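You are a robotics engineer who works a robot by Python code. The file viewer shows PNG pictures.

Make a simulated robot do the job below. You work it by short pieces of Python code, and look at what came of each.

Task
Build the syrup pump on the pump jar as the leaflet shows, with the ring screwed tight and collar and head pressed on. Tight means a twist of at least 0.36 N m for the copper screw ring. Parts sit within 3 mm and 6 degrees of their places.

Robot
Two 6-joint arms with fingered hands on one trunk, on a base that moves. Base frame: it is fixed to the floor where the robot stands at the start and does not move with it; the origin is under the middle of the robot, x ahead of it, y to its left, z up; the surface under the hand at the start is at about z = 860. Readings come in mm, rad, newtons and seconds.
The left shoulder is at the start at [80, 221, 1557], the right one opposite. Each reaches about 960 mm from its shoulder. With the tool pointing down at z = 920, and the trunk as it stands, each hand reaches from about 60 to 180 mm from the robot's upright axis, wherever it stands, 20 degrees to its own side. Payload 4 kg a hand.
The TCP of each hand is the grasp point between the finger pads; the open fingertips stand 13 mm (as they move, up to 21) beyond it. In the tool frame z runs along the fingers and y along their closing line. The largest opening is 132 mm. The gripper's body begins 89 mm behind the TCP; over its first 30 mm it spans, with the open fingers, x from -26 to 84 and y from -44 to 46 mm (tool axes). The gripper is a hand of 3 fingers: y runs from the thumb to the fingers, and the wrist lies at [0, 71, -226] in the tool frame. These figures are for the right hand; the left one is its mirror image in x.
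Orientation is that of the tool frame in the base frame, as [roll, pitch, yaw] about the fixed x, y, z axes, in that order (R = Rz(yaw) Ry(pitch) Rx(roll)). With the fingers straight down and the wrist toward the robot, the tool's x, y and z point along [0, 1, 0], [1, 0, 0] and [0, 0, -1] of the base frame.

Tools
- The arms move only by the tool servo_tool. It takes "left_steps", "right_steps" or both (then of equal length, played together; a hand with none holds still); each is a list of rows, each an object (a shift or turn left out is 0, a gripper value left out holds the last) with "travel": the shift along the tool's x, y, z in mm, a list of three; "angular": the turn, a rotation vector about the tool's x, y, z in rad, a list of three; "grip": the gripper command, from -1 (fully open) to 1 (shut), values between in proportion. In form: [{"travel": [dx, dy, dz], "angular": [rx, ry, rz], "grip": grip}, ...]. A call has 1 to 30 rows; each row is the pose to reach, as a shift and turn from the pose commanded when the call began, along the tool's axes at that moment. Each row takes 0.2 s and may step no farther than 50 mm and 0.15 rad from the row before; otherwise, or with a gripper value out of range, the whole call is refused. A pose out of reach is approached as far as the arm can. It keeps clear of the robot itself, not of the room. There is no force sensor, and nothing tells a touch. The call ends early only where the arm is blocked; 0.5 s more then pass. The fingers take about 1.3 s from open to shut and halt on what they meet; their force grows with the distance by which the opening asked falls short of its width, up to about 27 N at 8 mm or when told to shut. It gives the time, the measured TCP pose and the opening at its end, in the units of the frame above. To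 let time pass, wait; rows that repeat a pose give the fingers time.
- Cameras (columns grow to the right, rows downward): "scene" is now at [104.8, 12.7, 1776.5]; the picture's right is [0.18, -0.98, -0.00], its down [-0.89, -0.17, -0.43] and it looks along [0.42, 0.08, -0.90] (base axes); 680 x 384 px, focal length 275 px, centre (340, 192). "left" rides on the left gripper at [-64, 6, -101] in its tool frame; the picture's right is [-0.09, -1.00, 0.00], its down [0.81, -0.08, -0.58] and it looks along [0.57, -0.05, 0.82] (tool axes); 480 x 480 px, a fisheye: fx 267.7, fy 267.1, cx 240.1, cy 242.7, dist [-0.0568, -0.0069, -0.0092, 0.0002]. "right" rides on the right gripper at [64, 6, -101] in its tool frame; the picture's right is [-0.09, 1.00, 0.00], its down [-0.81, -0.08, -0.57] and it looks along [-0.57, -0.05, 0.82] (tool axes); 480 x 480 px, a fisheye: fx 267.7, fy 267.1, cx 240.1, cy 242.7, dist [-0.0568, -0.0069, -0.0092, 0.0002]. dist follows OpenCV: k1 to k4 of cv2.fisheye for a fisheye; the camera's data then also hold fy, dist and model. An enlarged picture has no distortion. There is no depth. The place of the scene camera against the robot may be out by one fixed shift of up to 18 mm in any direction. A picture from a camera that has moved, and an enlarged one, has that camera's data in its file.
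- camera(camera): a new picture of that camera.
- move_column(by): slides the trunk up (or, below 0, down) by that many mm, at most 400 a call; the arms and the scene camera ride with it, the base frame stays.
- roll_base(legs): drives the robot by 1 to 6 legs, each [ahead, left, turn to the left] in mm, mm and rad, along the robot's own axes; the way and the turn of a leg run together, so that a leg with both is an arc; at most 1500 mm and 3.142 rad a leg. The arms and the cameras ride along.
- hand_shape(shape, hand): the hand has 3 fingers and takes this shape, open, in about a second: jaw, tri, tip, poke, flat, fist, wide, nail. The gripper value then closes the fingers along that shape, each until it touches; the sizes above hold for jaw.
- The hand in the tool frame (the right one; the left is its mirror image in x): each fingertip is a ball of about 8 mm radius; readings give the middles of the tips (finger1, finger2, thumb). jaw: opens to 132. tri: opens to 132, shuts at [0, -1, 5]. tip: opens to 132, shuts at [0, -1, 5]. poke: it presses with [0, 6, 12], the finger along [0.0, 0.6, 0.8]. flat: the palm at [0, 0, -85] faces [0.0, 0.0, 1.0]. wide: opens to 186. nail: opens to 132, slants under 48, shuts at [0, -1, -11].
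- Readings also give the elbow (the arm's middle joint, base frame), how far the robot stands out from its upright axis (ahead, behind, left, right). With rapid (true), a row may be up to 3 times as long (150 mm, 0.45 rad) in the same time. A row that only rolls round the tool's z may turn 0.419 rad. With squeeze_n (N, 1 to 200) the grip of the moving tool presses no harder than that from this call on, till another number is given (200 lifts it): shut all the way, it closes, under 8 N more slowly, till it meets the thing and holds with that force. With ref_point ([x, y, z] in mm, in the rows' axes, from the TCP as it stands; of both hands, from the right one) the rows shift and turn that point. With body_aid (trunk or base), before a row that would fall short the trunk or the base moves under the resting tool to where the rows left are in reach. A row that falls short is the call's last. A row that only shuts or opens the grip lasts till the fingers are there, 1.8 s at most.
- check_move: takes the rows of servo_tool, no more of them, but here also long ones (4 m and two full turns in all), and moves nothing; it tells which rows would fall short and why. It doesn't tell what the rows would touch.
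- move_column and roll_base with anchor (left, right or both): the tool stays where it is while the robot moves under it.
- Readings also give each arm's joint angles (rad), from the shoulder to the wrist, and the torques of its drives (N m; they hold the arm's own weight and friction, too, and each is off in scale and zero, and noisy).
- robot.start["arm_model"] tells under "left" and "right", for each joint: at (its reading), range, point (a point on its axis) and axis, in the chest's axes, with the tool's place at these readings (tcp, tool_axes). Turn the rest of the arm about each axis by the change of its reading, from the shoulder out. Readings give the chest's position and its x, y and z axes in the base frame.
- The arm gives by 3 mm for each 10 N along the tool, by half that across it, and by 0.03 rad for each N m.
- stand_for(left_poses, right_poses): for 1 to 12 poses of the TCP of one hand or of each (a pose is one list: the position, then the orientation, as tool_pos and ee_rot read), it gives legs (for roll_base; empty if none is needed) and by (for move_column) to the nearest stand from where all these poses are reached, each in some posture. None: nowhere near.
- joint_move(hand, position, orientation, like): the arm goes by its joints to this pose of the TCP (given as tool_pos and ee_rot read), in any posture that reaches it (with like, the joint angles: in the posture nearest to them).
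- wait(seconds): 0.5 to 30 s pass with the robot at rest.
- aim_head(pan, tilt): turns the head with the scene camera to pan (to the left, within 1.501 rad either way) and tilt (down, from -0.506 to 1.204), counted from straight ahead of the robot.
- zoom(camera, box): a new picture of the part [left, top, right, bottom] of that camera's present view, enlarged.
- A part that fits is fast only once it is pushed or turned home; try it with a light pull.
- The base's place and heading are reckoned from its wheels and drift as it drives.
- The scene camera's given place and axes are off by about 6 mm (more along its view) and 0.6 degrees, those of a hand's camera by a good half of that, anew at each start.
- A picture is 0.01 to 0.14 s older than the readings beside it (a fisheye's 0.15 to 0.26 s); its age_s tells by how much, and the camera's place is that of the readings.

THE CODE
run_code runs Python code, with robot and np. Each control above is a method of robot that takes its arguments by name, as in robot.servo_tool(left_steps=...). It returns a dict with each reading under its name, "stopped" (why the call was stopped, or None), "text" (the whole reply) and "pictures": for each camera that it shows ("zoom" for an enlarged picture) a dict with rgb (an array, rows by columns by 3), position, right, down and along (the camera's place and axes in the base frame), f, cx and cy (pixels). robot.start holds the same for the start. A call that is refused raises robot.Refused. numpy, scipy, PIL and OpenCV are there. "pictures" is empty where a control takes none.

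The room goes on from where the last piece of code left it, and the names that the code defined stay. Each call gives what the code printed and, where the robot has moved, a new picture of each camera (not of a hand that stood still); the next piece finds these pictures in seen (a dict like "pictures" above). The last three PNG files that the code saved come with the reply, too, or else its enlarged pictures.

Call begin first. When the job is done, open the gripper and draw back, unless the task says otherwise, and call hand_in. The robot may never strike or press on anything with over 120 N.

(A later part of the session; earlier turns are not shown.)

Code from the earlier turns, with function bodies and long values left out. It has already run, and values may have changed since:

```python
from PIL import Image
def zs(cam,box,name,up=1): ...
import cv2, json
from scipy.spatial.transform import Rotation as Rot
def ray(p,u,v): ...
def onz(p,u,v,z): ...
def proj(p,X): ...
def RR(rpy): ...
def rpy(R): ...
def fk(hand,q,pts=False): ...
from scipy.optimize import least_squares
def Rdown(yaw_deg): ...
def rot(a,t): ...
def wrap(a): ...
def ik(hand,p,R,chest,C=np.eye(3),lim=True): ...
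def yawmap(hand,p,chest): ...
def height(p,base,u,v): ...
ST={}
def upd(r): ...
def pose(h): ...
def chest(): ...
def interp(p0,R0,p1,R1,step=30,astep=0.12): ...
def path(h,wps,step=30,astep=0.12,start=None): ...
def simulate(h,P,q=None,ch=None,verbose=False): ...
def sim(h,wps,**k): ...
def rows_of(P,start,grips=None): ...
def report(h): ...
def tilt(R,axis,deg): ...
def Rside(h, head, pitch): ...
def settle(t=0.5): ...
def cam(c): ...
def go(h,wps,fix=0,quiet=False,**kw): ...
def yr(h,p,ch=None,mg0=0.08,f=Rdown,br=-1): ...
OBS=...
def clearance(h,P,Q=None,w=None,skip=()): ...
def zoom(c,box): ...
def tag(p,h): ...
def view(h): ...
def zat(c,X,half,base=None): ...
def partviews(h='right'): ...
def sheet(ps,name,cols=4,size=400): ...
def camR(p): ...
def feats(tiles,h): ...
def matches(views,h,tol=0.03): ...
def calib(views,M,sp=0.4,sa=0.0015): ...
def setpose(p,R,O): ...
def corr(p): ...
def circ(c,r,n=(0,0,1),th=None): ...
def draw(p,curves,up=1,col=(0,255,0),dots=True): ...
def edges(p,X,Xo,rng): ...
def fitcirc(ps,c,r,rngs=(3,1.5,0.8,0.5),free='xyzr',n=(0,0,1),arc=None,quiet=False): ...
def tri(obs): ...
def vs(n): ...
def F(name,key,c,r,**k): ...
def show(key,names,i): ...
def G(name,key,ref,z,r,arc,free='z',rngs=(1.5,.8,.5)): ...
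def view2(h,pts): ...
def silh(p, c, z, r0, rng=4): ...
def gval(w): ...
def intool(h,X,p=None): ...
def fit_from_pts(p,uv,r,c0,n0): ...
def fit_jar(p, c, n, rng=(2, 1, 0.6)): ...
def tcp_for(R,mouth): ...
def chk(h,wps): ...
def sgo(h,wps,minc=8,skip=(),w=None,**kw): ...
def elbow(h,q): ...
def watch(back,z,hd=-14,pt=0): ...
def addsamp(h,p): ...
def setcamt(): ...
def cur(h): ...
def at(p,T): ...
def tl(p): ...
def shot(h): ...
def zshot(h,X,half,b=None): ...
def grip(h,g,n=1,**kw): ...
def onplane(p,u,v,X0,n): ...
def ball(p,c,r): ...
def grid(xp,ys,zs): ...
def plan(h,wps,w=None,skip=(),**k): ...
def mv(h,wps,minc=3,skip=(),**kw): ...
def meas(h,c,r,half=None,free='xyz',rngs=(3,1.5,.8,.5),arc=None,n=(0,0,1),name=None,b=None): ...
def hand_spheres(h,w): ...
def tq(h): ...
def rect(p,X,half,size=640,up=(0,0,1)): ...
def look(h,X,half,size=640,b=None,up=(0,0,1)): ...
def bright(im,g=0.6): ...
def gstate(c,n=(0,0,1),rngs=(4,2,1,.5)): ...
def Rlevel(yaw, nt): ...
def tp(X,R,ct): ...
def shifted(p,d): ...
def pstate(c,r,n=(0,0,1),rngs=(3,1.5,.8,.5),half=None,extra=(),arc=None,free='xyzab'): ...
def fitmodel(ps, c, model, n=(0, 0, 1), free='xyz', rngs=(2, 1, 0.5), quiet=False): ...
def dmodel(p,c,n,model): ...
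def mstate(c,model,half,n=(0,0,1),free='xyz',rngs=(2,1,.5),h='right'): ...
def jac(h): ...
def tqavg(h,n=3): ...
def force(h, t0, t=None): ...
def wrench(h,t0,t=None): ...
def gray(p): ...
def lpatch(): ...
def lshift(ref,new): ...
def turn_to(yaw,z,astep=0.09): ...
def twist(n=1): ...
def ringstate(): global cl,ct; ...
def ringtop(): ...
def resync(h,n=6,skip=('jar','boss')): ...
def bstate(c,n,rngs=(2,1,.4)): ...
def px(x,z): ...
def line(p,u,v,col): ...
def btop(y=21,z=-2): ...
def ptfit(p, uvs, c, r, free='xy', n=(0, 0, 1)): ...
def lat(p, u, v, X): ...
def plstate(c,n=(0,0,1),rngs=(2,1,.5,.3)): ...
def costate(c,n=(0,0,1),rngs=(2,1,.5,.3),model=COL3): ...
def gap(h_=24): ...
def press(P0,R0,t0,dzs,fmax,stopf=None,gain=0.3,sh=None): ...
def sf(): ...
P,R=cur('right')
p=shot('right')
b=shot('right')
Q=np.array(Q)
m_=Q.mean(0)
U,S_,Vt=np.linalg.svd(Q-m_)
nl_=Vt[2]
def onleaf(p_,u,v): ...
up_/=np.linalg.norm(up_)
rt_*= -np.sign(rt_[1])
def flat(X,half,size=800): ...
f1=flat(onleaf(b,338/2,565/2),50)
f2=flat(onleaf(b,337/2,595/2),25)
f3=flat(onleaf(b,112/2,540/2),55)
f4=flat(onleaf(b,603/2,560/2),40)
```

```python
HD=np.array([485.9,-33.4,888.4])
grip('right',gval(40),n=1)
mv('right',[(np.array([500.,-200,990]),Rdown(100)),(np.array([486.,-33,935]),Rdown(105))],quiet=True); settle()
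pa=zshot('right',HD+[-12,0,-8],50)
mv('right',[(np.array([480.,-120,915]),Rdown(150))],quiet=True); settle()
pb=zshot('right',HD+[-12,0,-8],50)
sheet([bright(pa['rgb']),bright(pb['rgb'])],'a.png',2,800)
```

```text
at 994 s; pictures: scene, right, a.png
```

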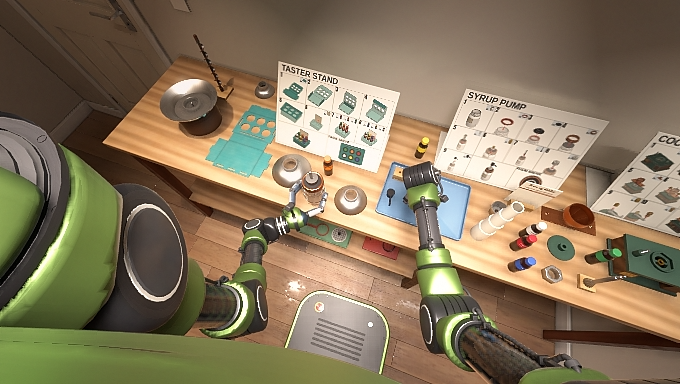

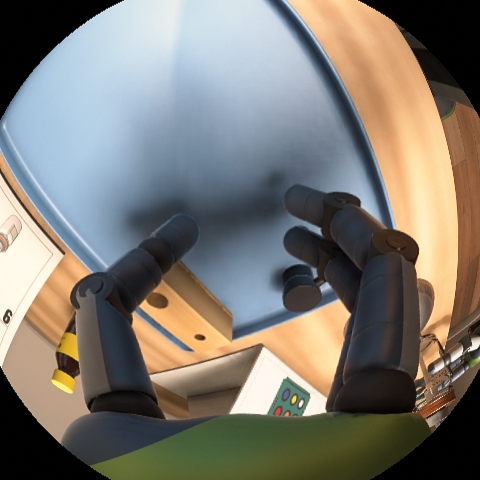

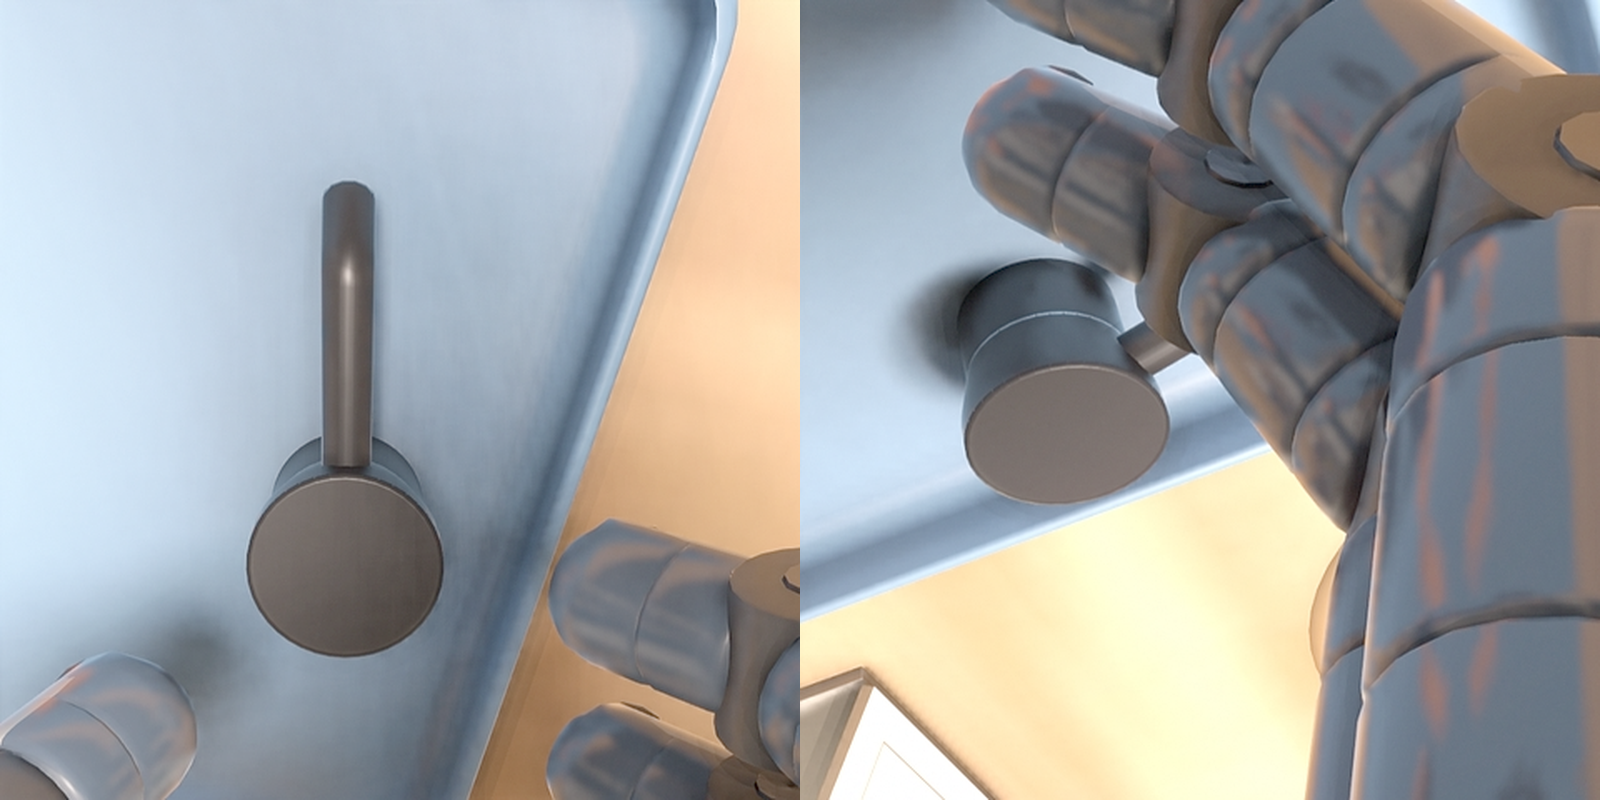

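```python
k=.6
H0=tri([(pa,345*k,566*k),(pb,(1067-800)*k,433*k)]); print(H0)
xt=fitcirc([pa,pb],H0,13.9,free='xyzr',rngs=(1,.5,.3))
xo=fitcirc([pa,pb],xt[:3]-[0,0,.7],14.5,free='zr',rngs=(.4,.3),arc=(100,260))
xw=fitcirc([pb],xt[:3]-[0,0,11],12.6,free='zr',rngs=(1.5,.6,.3),arc=(-70,50))
xf=fitcirc([pb,pa],xt[:3]-[0,0,24.5],12.6,free='zr',rngs=(1.5,.6,.3),arc=(-70,30))
print('rim outer',[onz(pa,u*k,v*k,880).round(1) for u,v in ((720,100),(600,440),(472,795))])
print('spout',[onz(pa,u*k,v*k,z_).round(1) for u,v,z_ in ((347,462,883),(347,280,880),(349,195,871))])
sheet([bright(np.array(draw(q,[circ(x_[:3],x_[3]) for x_ in (xt,xo,xw,xf)]))) for q in (pa,pb)],'a.png',2,800)
```

```text
[485.76 -38.16 893.02]
circle [486.15 -38.08 893.34  14.01] tilt [0. 0.] med 0.1 124
circle [486.15 -38.08 892.79  14.38] tilt [0. 0.] med 0.08 53
circle [486.15 -38.08 881.88  12.77] tilt [0. 0.] med 0.04 50
circle [486.15 -38.08 867.71  11.33] tilt [0. 0.] med 0.06 55
rim outer [array([422.8,  -2. , 880. ]), array([466. ,  -4.2, 880. ]), array([531.3,  -8.1, 880. ])]
spout [array([474.6, -39.9, 883. ]), array([451.1, -43.9, 880. ]), array([442.2, -45.2, 871. ])]
at 994 s; pictures: a.png
```

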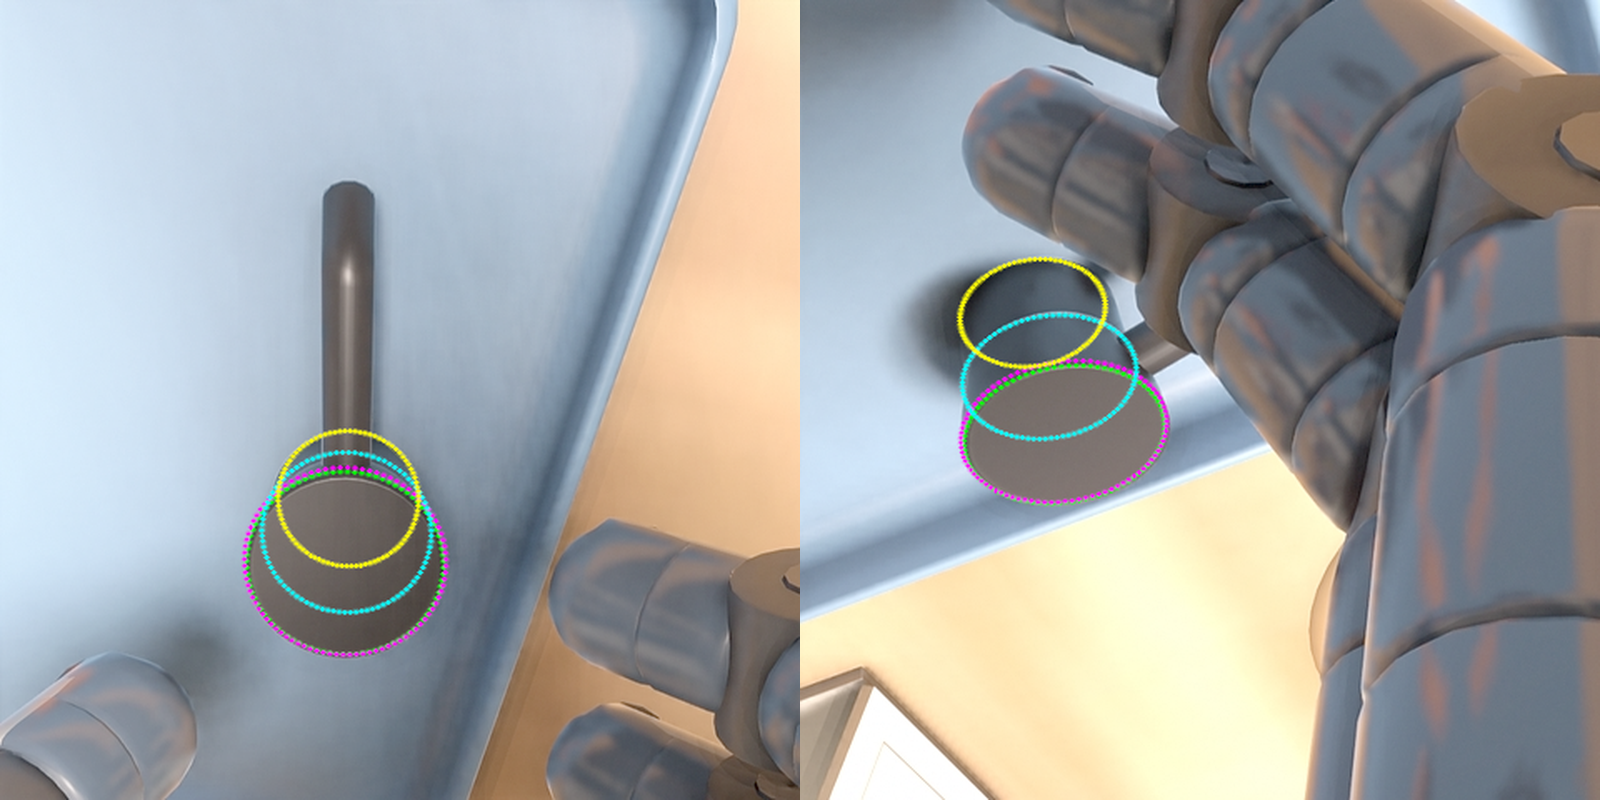

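```python
print(pose('right')[0]-cur('right')[0], Rot.from_matrix(pose('right')[1]@cur('right')[1].T).as_rotvec())
VS=[]
for pos,yw in (((440,-60,925),110),((486,-38,925),100),((520,-30,930),95),((486,-50,920),160)):
    mv('right',[(np.array(pos,float),Rdown(yw))],quiet=True); settle()
    print(pose('right')[0]-cur('right')[0], Rot.from_matrix(pose('right')[1]@cur('right')[1].T).as_rotvec().round(3).tolist())
    VS.append(zshot('right',[484,-37,880],26))
sheet([bright(v['rgb']) for v in VS],'a.png',2,720)
```

```text
[-0.8  1.4 -1.8] [-0. -0. -0.]
[ 0.6  1.8 -0.9] [0.001, -0.001, -0.001]
[-1.   2.4 -1.5] [0.0, 0.002, -0.001]
[ 0.5  2.1 -2.2] [0.002, -0.001, 0.001]
[-0.4  1.7 -0.1] [-0.001, -0.002, -0.003]
at 1005 s; pictures: scene, right, a.png
```

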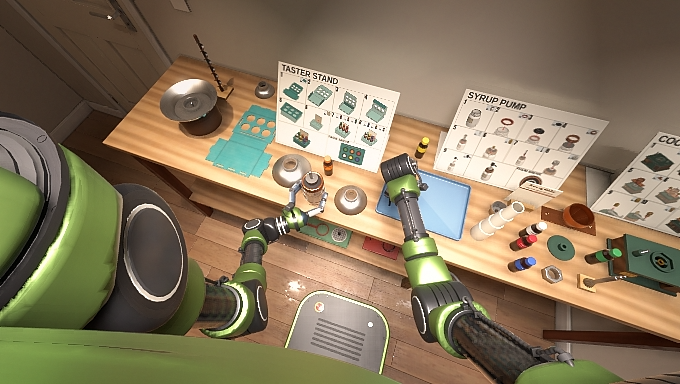

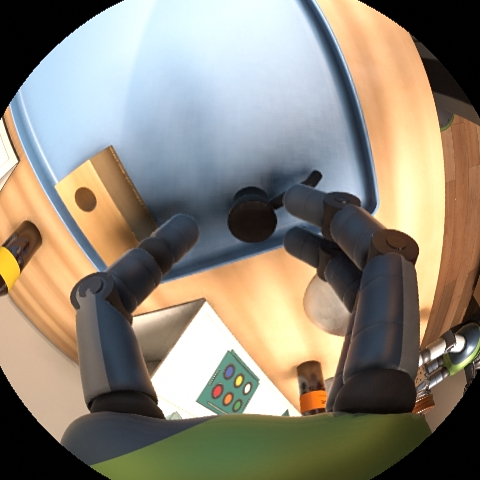

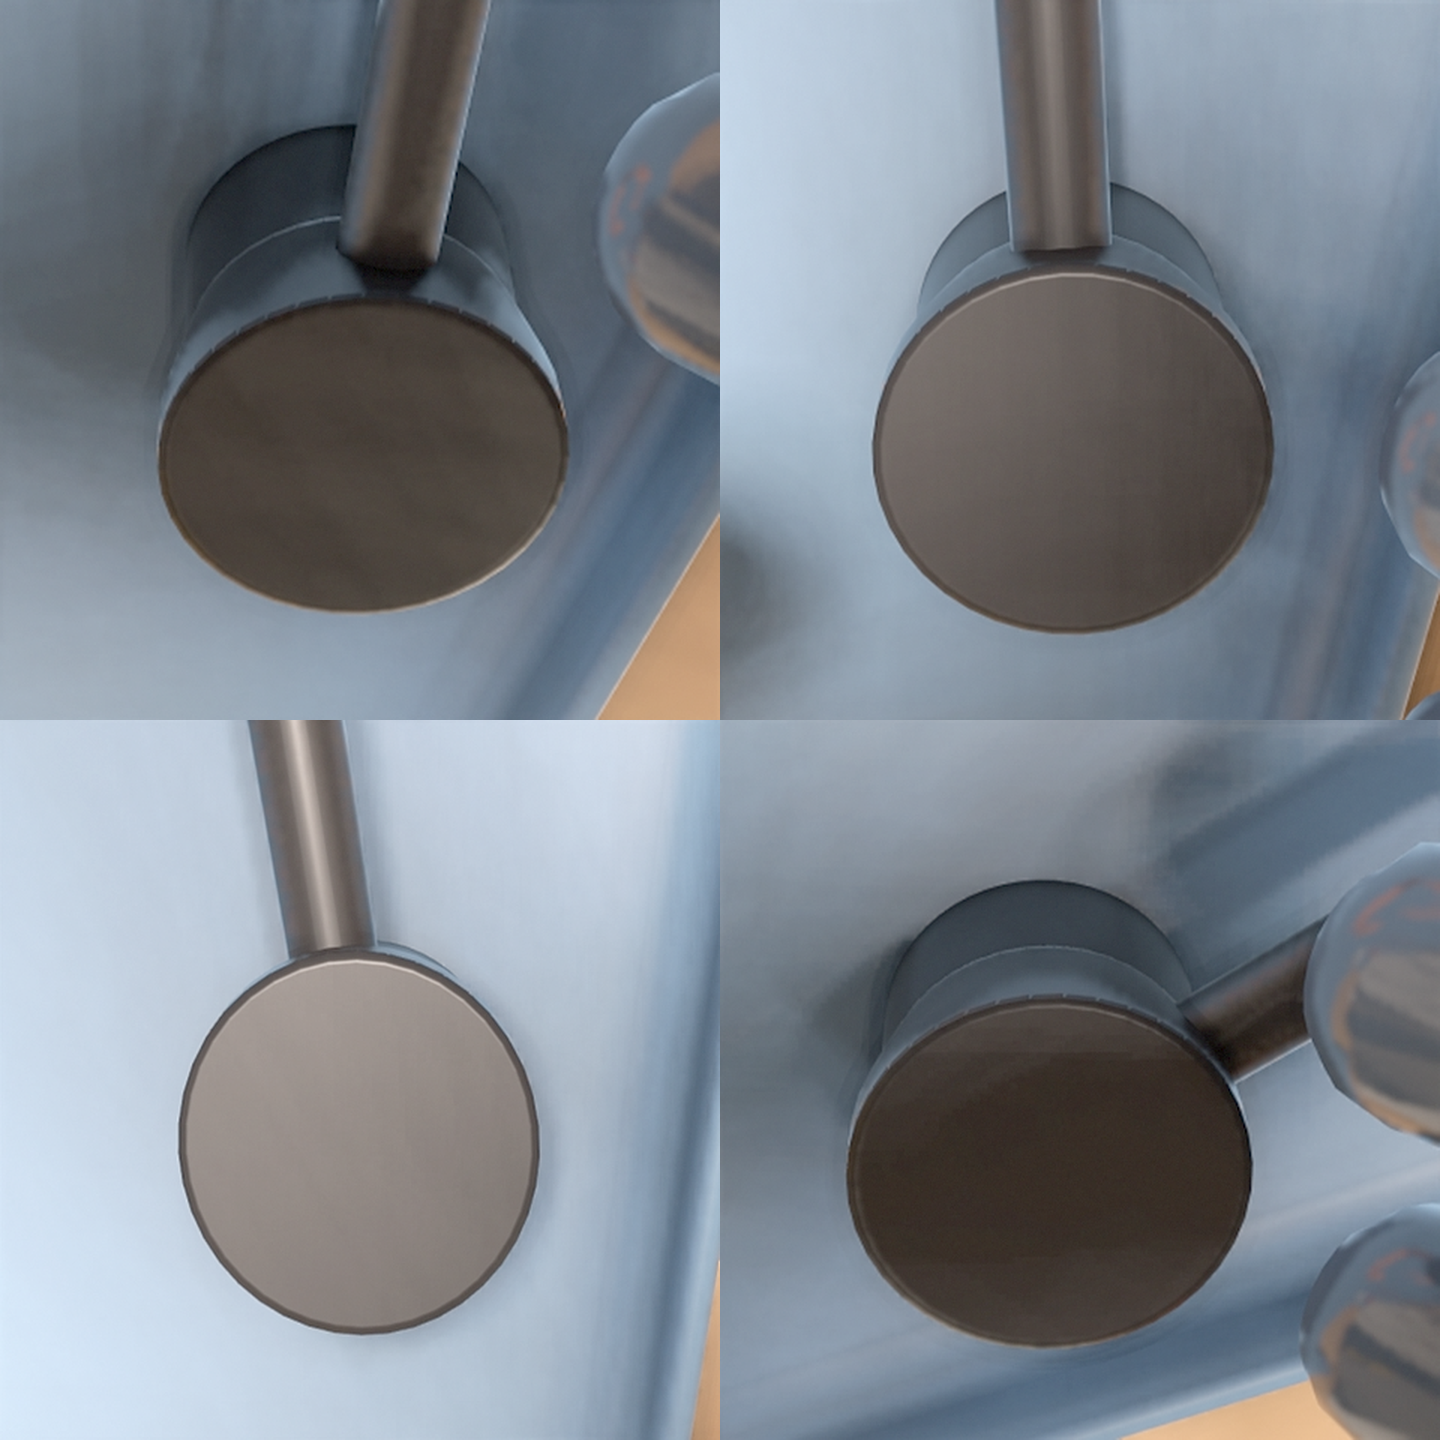

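```python
k=480/720
cs=[(363,455),(1073-720,448),(359,1138-720),(1049-720,1172-720)]
H0=tri([(v,u*k,w*k) for v,(u,w) in zip(VS,cs)]); print(H0)
pts=[[(158,460),(569,440),(350,611),(365,296)],[(153,445),(553,445),(350,633),(352,265)],[(179,415),(539,425),(365,614),(355,225)],[(127,450),(532,445),(335,627),(325,275)]]
for r_ in (14.0,14.2,14.4):
    print(r_); cc=[ptfit(v,[(a*k,b*k) for a,b in q],H0,r_,free='xyz') for v,q in zip(VS,pts)]
```

```text
[484.67 -37.16 890.67]
14.0
ptfit [481.02 -38.07 895.94] [ 0.03  0.02 -0.02 -0.03]
ptfit [483.17 -37.56 895.87] [-0.04 -0.04  0.03  0.04]
ptfit [482.84 -37.   896.58] [-0.12 -0.13  0.11  0.13]
ptfit [485.51 -39.22 895.34] [-0.05 -0.05  0.04  0.05]
14.2
ptfit [482.53 -37.49 894.03] [ 0.03  0.02 -0.02 -0.03]
ptfit [484.08 -37.45 893.95] [-0.04 -0.04  0.03  0.04]
ptfit [483.27 -37.08 894.6 ] [-0.13 -0.13  0.12  0.13]
ptfit [485.89 -38.18 893.49] [-0.05 -0.05  0.05  0.05]
14.4
ptfit [484.04 -36.91 892.11] [ 0.03  0.02 -0.02 -0.03]
ptfit [485.   -37.34 892.04] [-0.04 -0.04  0.03  0.04]
ptfit [483.7  -37.16 892.62] [-0.13 -0.13  0.12  0.13]
ptfit [486.27 -37.15 891.64] [-0.05 -0.05  0.05  0.05]
at 1005 s; pictures: none, as the robot has not moved
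```

```python
cc=[ptfit(v,[(a*k,b*k) for a,b in q],H0,14.45,free='xyz') for v,q in zip(VS,pts)]
def prof(p_,c_,uvs,z0,r0):
    def f(y): return [np.linalg.norm(onz(p_,u*k,v*k,c_[2]+y[0])[:2]-c_[:2])-y[1] for u,v in uvs]
    s=least_squares(f,[z0,r0]); print(s.x,s.fun.round(2)); return s.x
prof(VS[0],cc[0],[(187,250),(230,165),(345,125),(490,185),(514,250)],-25,12.6)
prof(VS[3],cc[3],[(167,280),(215,205),(325,160),(430,203),(470,270)],-25,12.6)
prof(VS[0],cc[0],[(210,285),(270,235),(335,217),(450,237),(508,285)],-11,12.6)
prof(VS[3],cc[3],[(180,305),(235,250),(325,226),(400,245),(455,285)],-11,12.6)
print([onz(VS[1],u*k,v*k,cc[1][2]-8).round(1) for u,v in ((342,240),(330,5))], [onz(VS[2],u*k,v*k,cc[2][2]-8).round(1) for u,v in ((333,225),(296,5))])
```

```text
ptfit [484.41 -36.77 891.63] [ 0.03  0.02 -0.02 -0.03]
ptfit [485.23 -37.31 891.56] [-0.04 -0.04  0.04  0.04]
ptfit [483.8  -37.19 892.13] [-0.13 -0.13  0.12  0.13]
ptfit [486.36 -36.9  891.18] [-0.05 -0.05  0.05  0.05]
[-23.96  12.89] [-0.35  0.11 -0.07  0.13  0.19]
[-24.18  12.34] [ 0.06 -0.24  0.18 -0.02  0.02]
[-12.04  12.71] [-0.1   0.07  0.02 -0.07  0.08]
[-12.62  12.25] [ 0.09  0.13  0.05 -0.21 -0.06]
[array([472. , -39.3, 883.6]), array([455.9, -41.6, 883.6])] [array([470.1, -39.2, 884.1]), array([455.7, -41.5, 884.1])]
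at 1005 s; pictures: none, as the robot has not moved
```

```python
HEAD=[(0,14.55,(60,300)),(-24.3,12.6,(-75,-30)),(-24.3,12.6,(30,75))]
JC=np.array([400.0,222.0])
pj_=zshot('left',[400,222,920],55); rj=rect(pj_,[400,222,920],50,720,(0,0,1))
print(yr('right',[400,222,1060]),yr('right',[400,222,1090]))
Rh=Rdown(95); gh=np.array([0.5,1.5,-1.0]); HC=np.array([485,-37.1,890.6])
grip('right',gval(25),n=1)
Pg,_=tp(HC,Rh,gh)
mv('right',[(Pg+[0,0,32],Rdown(120)),(Pg+[0,0,20],Rh)],skip=('head',),quiet=True); settle()
p=zshot('right',HC-[0,0,8],26)
HC,n=fitmodel([p],HC,HEAD[:1],free='xyz',rngs=(3,2,1,.5,.3))
sheet([bright(rj['rgb']),bright(np.array(dmodel(p,HC,n,HEAD)))],'a.png',2,720)
```

```text
[[120, 215], [240, 335]] [[130, 215], [240, 325]]
fit [485.03 -38.42 889.32] tilt [0. 0.] med 0.02 61
at 1010 s; pictures: scene, right, a.png
```

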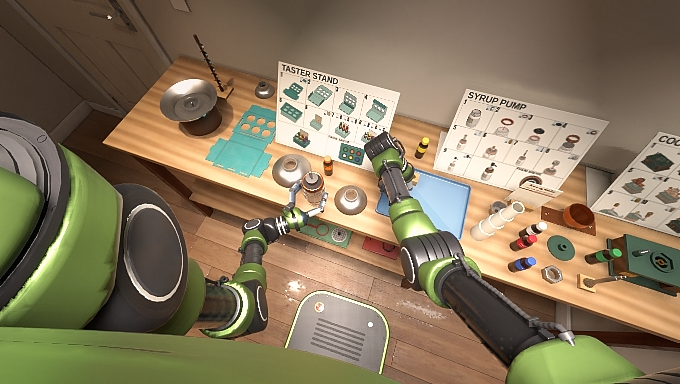

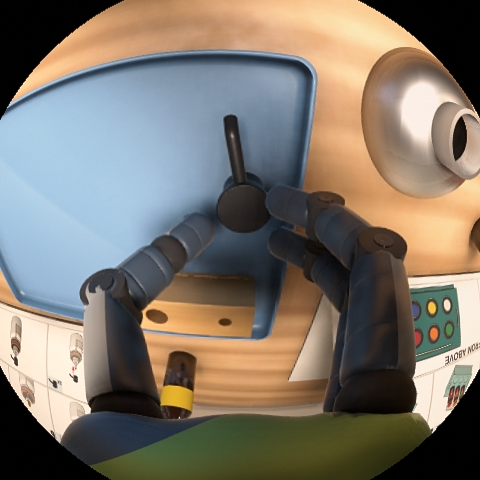

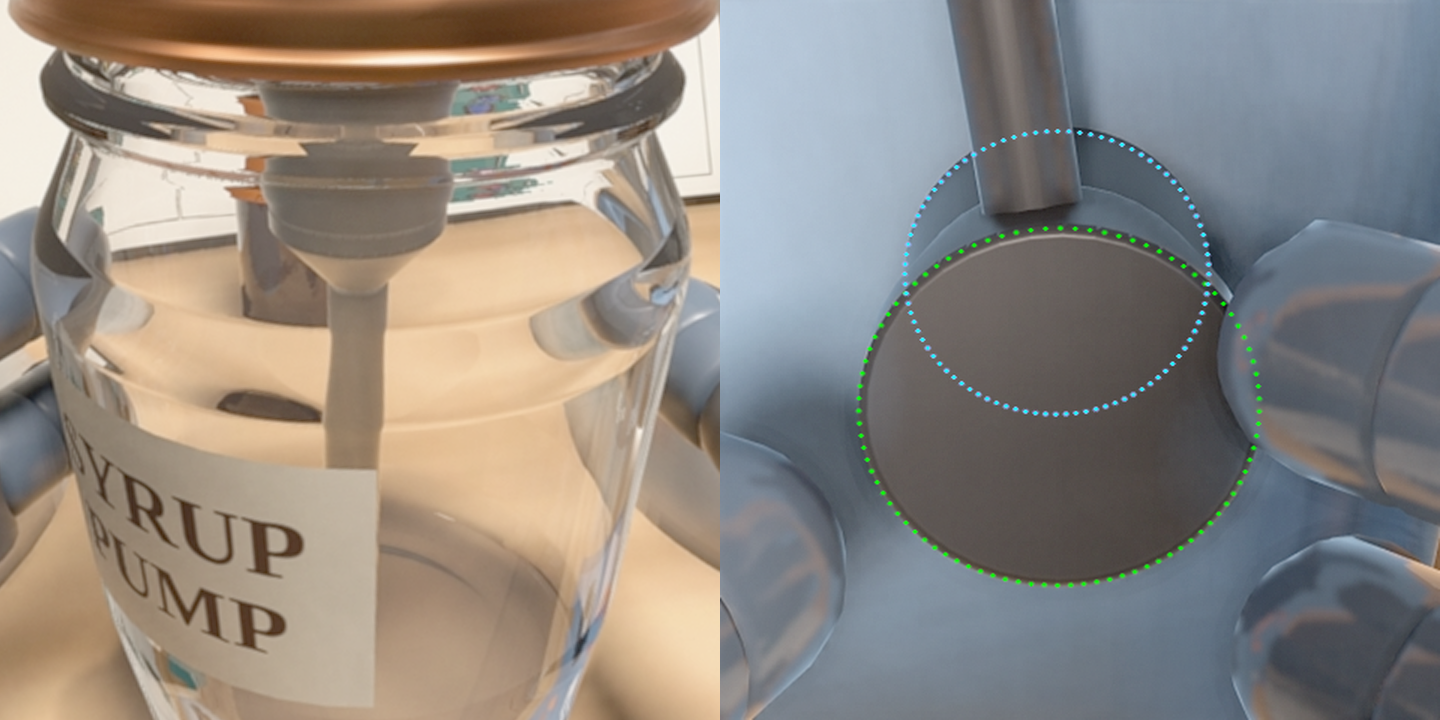

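```python
def oncyl(p_,u,v,C,r):
    d=ray(p_,u,v); o=p_['position']; oc=o[:2]-C; a=d[:2]@d[:2]; b_=oc@d[:2]; c_=oc@oc-r*r
    s=(-b_-np.sqrt(max(b_*b_-a*c_,0)))/a; X=o+s*d; return X, np.degrees(np.arctan2(X[1]-C[1],X[0]-C[0]))
print([lat(rj,u,v,JC) for u,v in ((32,250),(691,250),(328,440),(383,440))], rj['position'])
for uv in ((378,472),(374,700),(303,545),(68,440),(286,635),(95,520)): print(uv,oncyl(rj,*uv,JC,39.3))
Pg,_=tp(HC,Rh,gh); t0=None
for dz_ in (14,9,5,2,0):
    mv('right',[(Pg+[0,0,dz_],Rh)],skip=('head',),quiet=True,minc=0)
    if t0 is None: t0=tq('right')
    F_=force('right',t0); print(dz_,F_)
    if F_[2]>4: break
p=zshot('right',HC-[0,0,8],34)
HC,n=fitmodel([p],HC,HEAD[:1],free='xyz',rngs=(2,1,.5,.3)); print(intool('right',HC,cur('right')))
sheet([bright(np.array(dmodel(p,HC,n,HEAD)))],'a.png',1,720)
```

```text
[(38.95, 943.7), (-39.26, 943.8), (4.72, 906.2), (-3.39, 906.1)] [302.03 249.25 984.35]
(378, 472) (array([361.72, 230.91, 932.54]), np.float64(166.89578551185429))
(374, 700) (array([361.74, 230.99, 899.21]), np.float64(166.77387864725335))
(303, 545) (array([364.05, 237.87, 922.9 ]), np.float64(156.18842714594857))
(68, 440) (array([394.88, 261.33, 917.95]), np.float64(97.41359831034951))
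(286, 635) (array([365.07, 240.01, 909.19]), np.float64(152.72119347700857))
(95, 520) (array([387.95, 259.41, 910.25]), np.float64(107.85957390418517))
14 [-0. -0. -0.]
9 [ 0.08 -0.06 -0.03]
5 [ 0.   -0.56  0.01]
2 [-0.27 -0.08 -0.08]
0 [0.12 0.01 0.44]
fit [485.49 -39.48 890.52] tilt [0. 0.] med 0.03 68
[ 0.13  0.41 -2.2 ]
at 1016 s; pictures: scene, right, a.png
```

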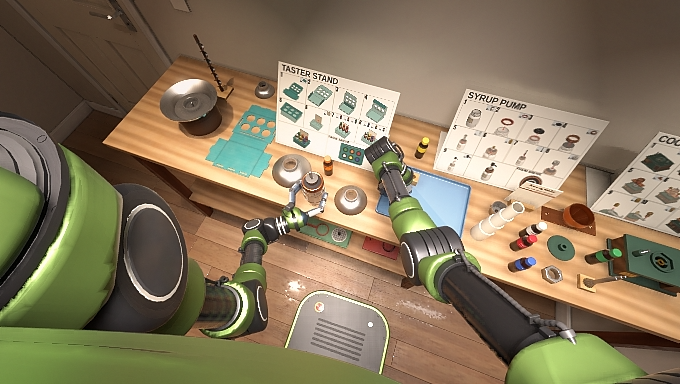

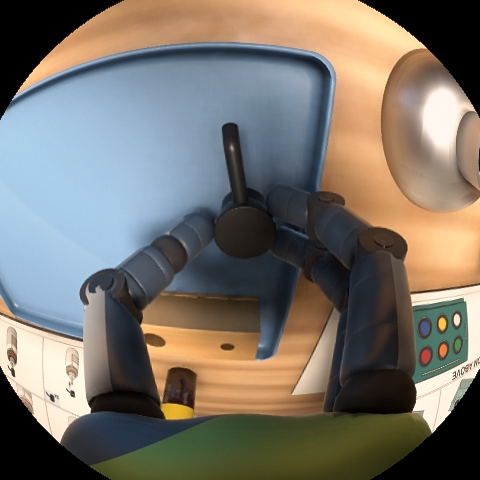

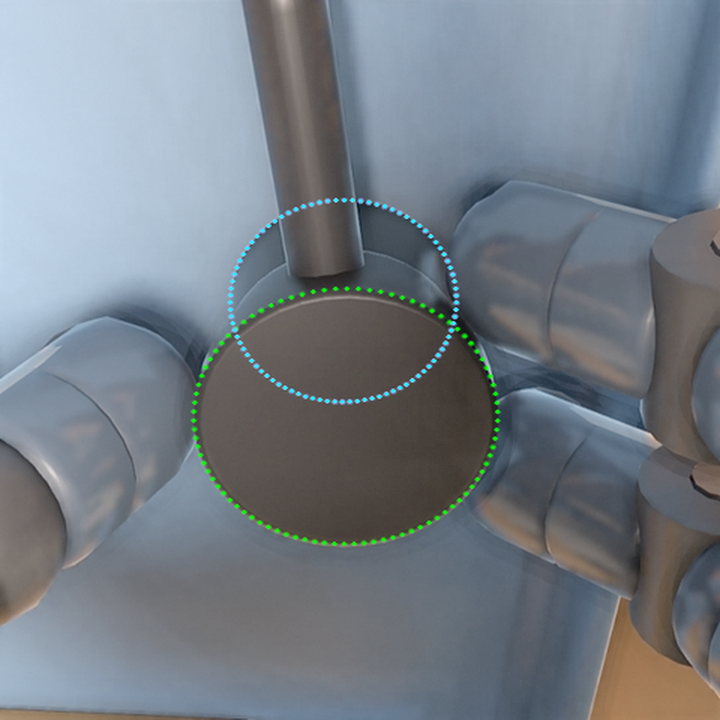

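```python
HEAD=[(0,14.55,(0,359)),(-24.3,12.6,(-75,-28)),(-24.3,12.6,(20,60))]
def hstate(c,n=(0,0,1),rngs=(1.5,.8,.4,.3)):
    p=zshot('right',np.array(c)-[0,0,8],28); c,n=fitmodel([p],c,HEAD,n,'xyzab',rngs); T=cur('right')
    print('  top in tool',intool('right',c,T),(n@T[1]).round(3).tolist(),'w',ST['right_gripper_width']); return c,n,bright(np.array(dmodel(p,c,n,HEAD)))
P,R=cur('right')
mv('right',[(P+R@[0,-0.8,0],R)],skip=('head',),quiet=True,minc=0)
grip('right',1,n=1,squeeze_n=4); grip('right',1,n=1,squeeze_n=8); settle(); print(ST['right_fingertips'])
c,n,i0=hstate(HC)
P,R=cur('right'); mv('right',[(P+[0,-1,5],R),(P+[0,-8,35],R)],skip=('head',),step=8,quiet=True,minc=0); settle(1)
c,n,i1=hstate(c+[0,-8,35],n)
settle(3)
c,n,i2=hstate(c,n)
sheet([i0,i1,i2],'a.png',3,600)
```

```text
[[12.0, 16.8, 4.9], [-11.7, 18.2, 6.4], [-0.6, -18.7, 3.6]]
fit [486.52 -40.25 890.48] tilt [1.8  2.04] med 0.03 105
  top in tool [-0.83  0.35 -2.17] [-0.034, 0.033, -0.999] w 20.1
fit [486.51 -48.26 925.49] tilt [1.77 1.97] med 0.03 104
  top in tool [-0.82  0.34 -2.17] [-0.034, 0.032, -0.999] w 20.1
fit [486.52 -48.33 925.5 ] tilt [1.56 1.87] med 0.03 105
  top in tool [-0.82  0.27 -2.19] [-0.03, 0.03, -0.999] w 20.1
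at 1026 s; pictures: scene, right, a.png
```

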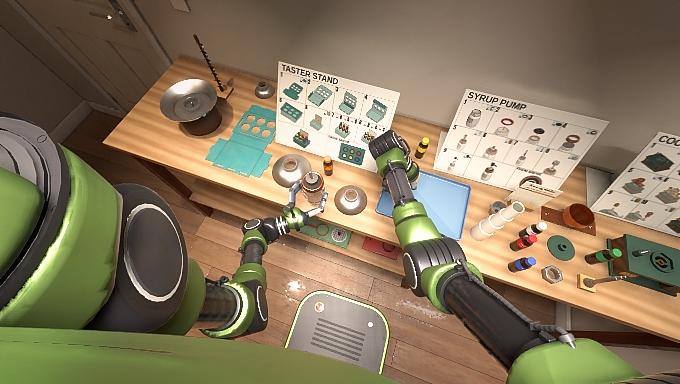

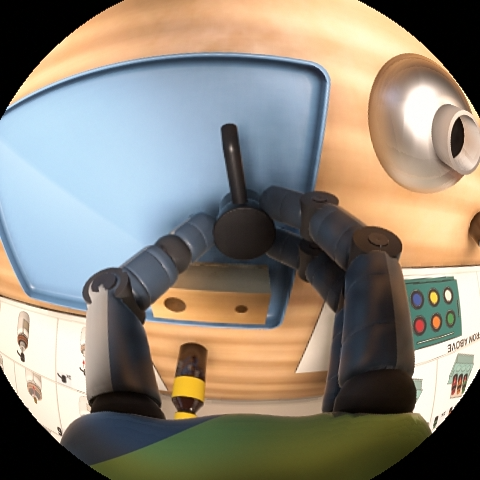

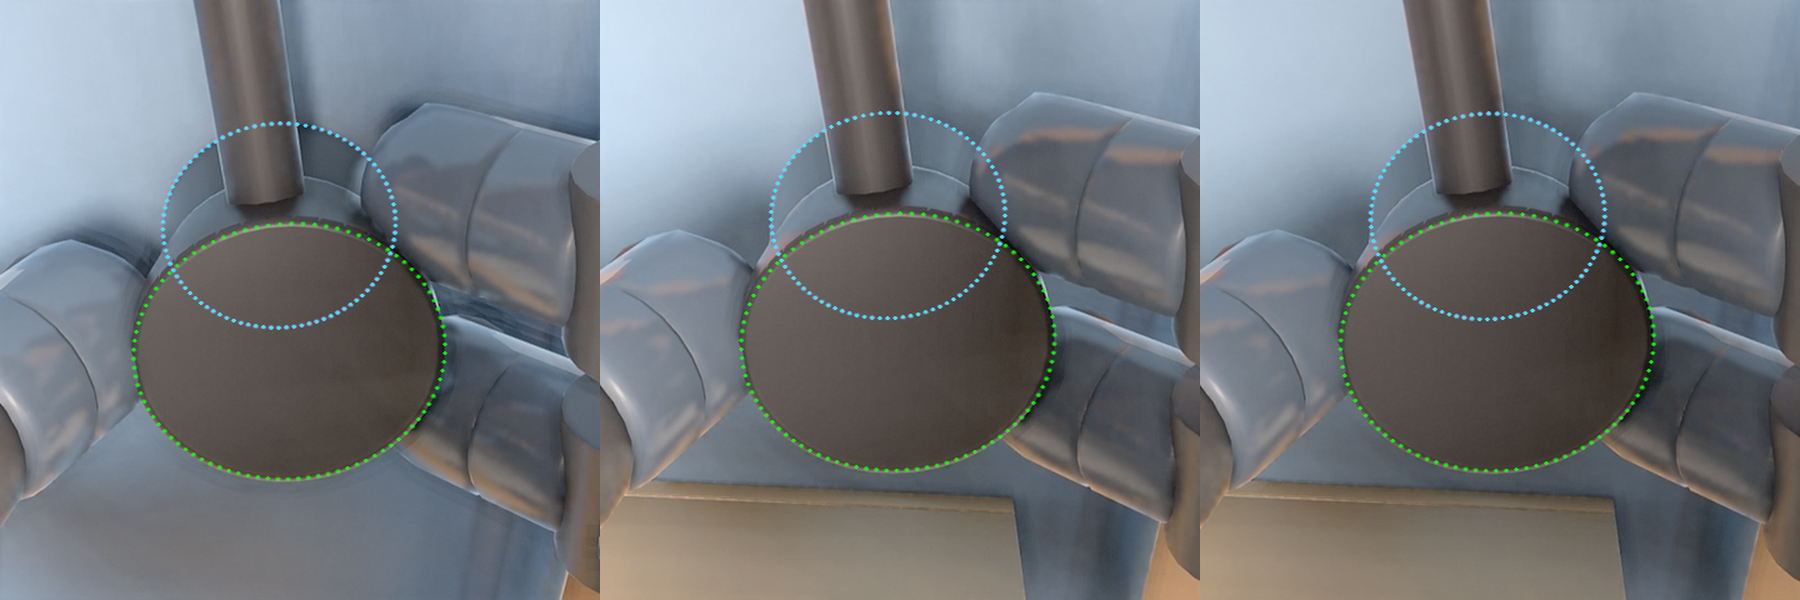

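```python
OBS.pop('head',None)
T=cur('right'); htop=intool('right',c,T); nth=n@T[1]
Rv=Rlevel(135,nth); Pv,_=tp([420,135,1046],Rv,htop)
P,R=cur('right')
mv('right',[(P+[-10,0,60],Rdown(110)),(Pv+[15,-50,0],Rv),(Pv,Rv)],step=20,quiet=True); settle(1)
T=cur('right'); Xh=T[0]+T[1]@htop
pL=zshot('left',Xh-[0,0,18],26); rL=rect(pL,Xh-[0,0,18],24,720,(0,0,1)); pR=zshot('right',Xh-[0,0,8],26)
sheet([bright(rL['rgb'],0.45),bright(pR['rgb'])],'a.png',2,720)
```

```text
at 1032 s; pictures: scene, right, a.png
```

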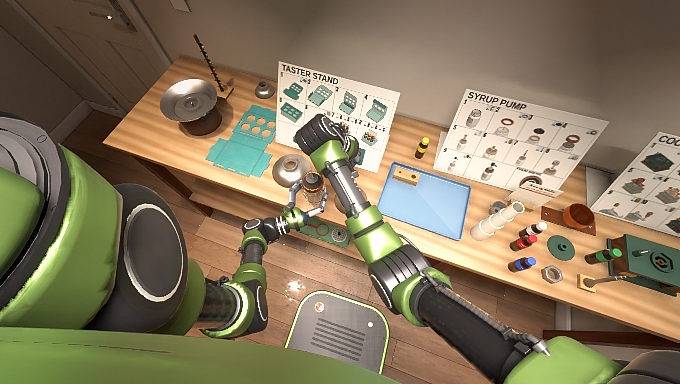

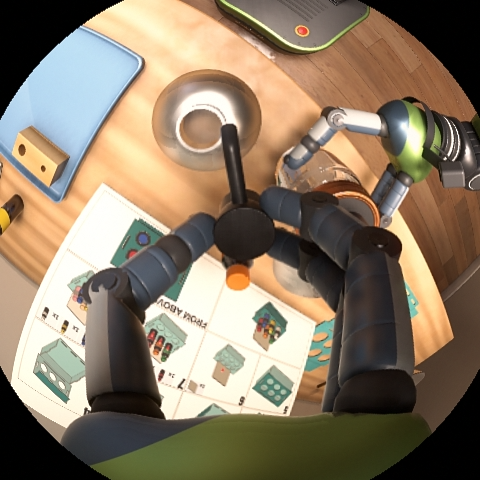

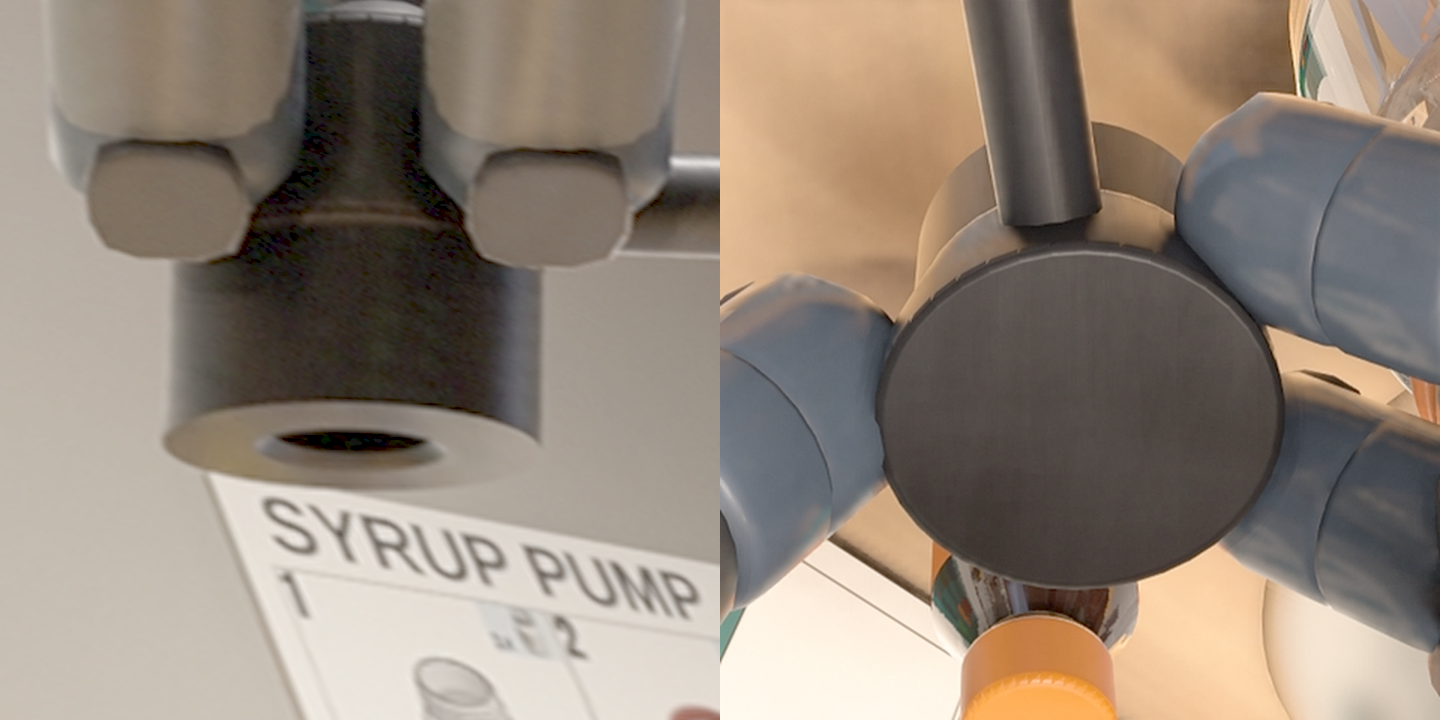

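```python
k=480/720
def hfit(p_,rim,foot,c0,extra=None):
    def f(y):
        c_=y[:3]; n_=np.array([y[3],y[4],1]); n_/=np.linalg.norm(n_); out=[]
        for pts_,dz_,r_ in ((rim,0,14.55),(foot,-24.3,12.6)):
            for u,v in pts_:
                d=ray(p_,u,v); o=p_['position']; cc_=c_+dz_*n_; X=o+d*((cc_-o)@n_)/(d@n_); out.append(np.linalg.norm(X-cc_)-r_)
        return out
    s=least_squares(f,np.r_[c0,0,0]); n_=np.array([s.x[3],s.x[4],1]); print(s.x[:3],np.degrees(s.x[3:]),s.fun.round(2)); return s.x[:3],n_/np.linalg.norm(n_)
c,n=hfit(pR,[((u-720)*k,v*k) for u,v in ((877,420),(1285,410),(1080,586),(1085,240),(935,295),(1240,530),(930,540))],[((u-720)*k,v*k) for u,v in ((916,275),(935,195),(985,143),(1095,122),(1140,135),(1180,165))],Xh)
c,n=fitmodel([pR],c,HEAD,n,'xyzab',(.3,.25))
T=cur('right'); print(intool('right',c,T),(n@T[1]).round(3).tolist(), intool('right',c-n*24.3,T))
print([lat(rL,u,v,c) for u,v in ((164,440),(541,449),(173,275),(541,275),(255,444),(445,449))])
sheet([bright(np.array(dmodel(pR,c,n,HEAD)))],'a.png',1,720)
```

```text
[ 419.1   134.18 1047.53] [-1.57 -1.19] [-0.16 -0.25 -0.29  0.05  0.03  0.42  0.18 -0.03 -0.08  0.13  0.06  0.04 -0.19]
fit [ 419.22  134.18 1047.38] tilt [-1.37 -1.46] med 0.04 92
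[ 0.27  0.28 -3.6 ] [0.005, 0.029, -1.0] [ 0.15 -0.42 20.69]
[(14.05, 1022.3), (-10.8, 1021.7), (13.67, 1033.6), (-11.01, 1033.7), (8.07, 1022.2), (-4.48, 1021.9)]
at 1032 s; pictures: a.png
```

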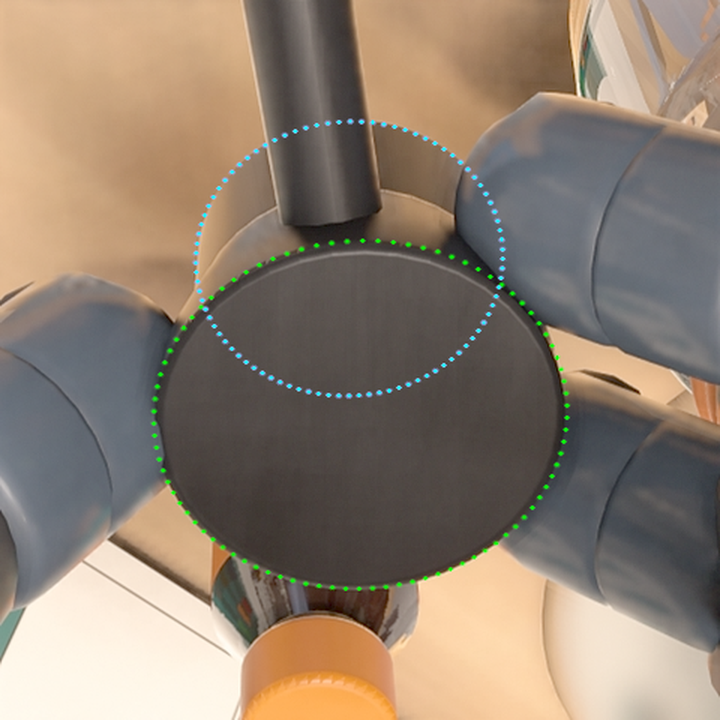

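```python
hfoot=np.array([0.15,-0.42,20.7]); nth=np.array([0.0,0.029,-1.0]); nth/=np.linalg.norm(nth)
Rj=Rlevel(136,nth); Ph,_=tp([401,223,1057],Rj,hfoot); off=-Rj[:,1]*np.array([1,1,0])*24
P,R=cur('right')
mv('right',[(np.array([415,140,1080.]),Rj),(Ph+off+[0,0,2],Rj)],skip=('jar','boss'),step=14,quiet=True); settle(1)
pa=zshot('right',[401,223,1025],34)
sheet([pa],'a.png',1,720)
```

```text
at 1035 s; pictures: scene, right, a.png
```

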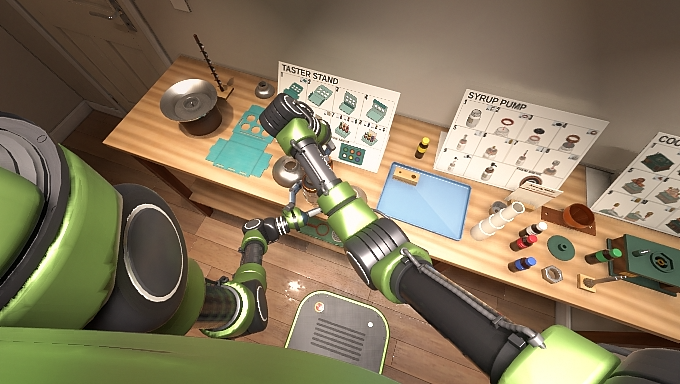

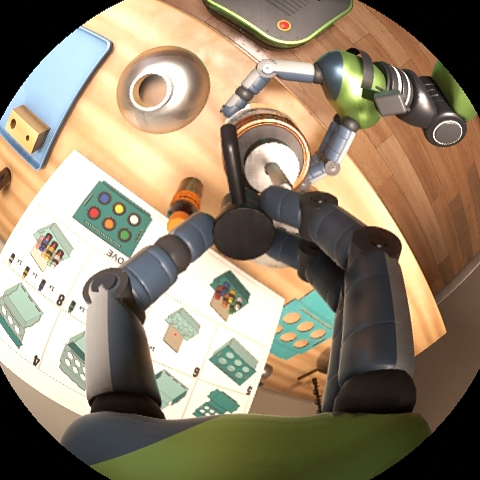

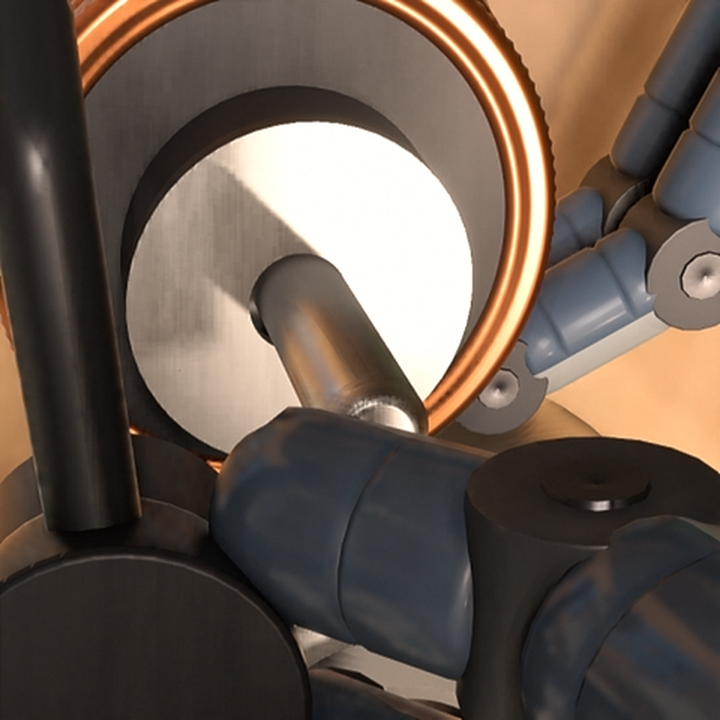

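```python
H_=np.array([1,1,0])
mv('right',[(Ph-Rj[:,1]*H_*16-Rj[:,0]*H_*12+[0,0,1],Rj)],skip=('jar','boss'),step=14,quiet=True); settle(1)
pa=zshot('right',[401,223,1025],30)
sheet([pa],'a.png',1,720)
```

```text
at 1038 s; pictures: scene, right, a.png
```

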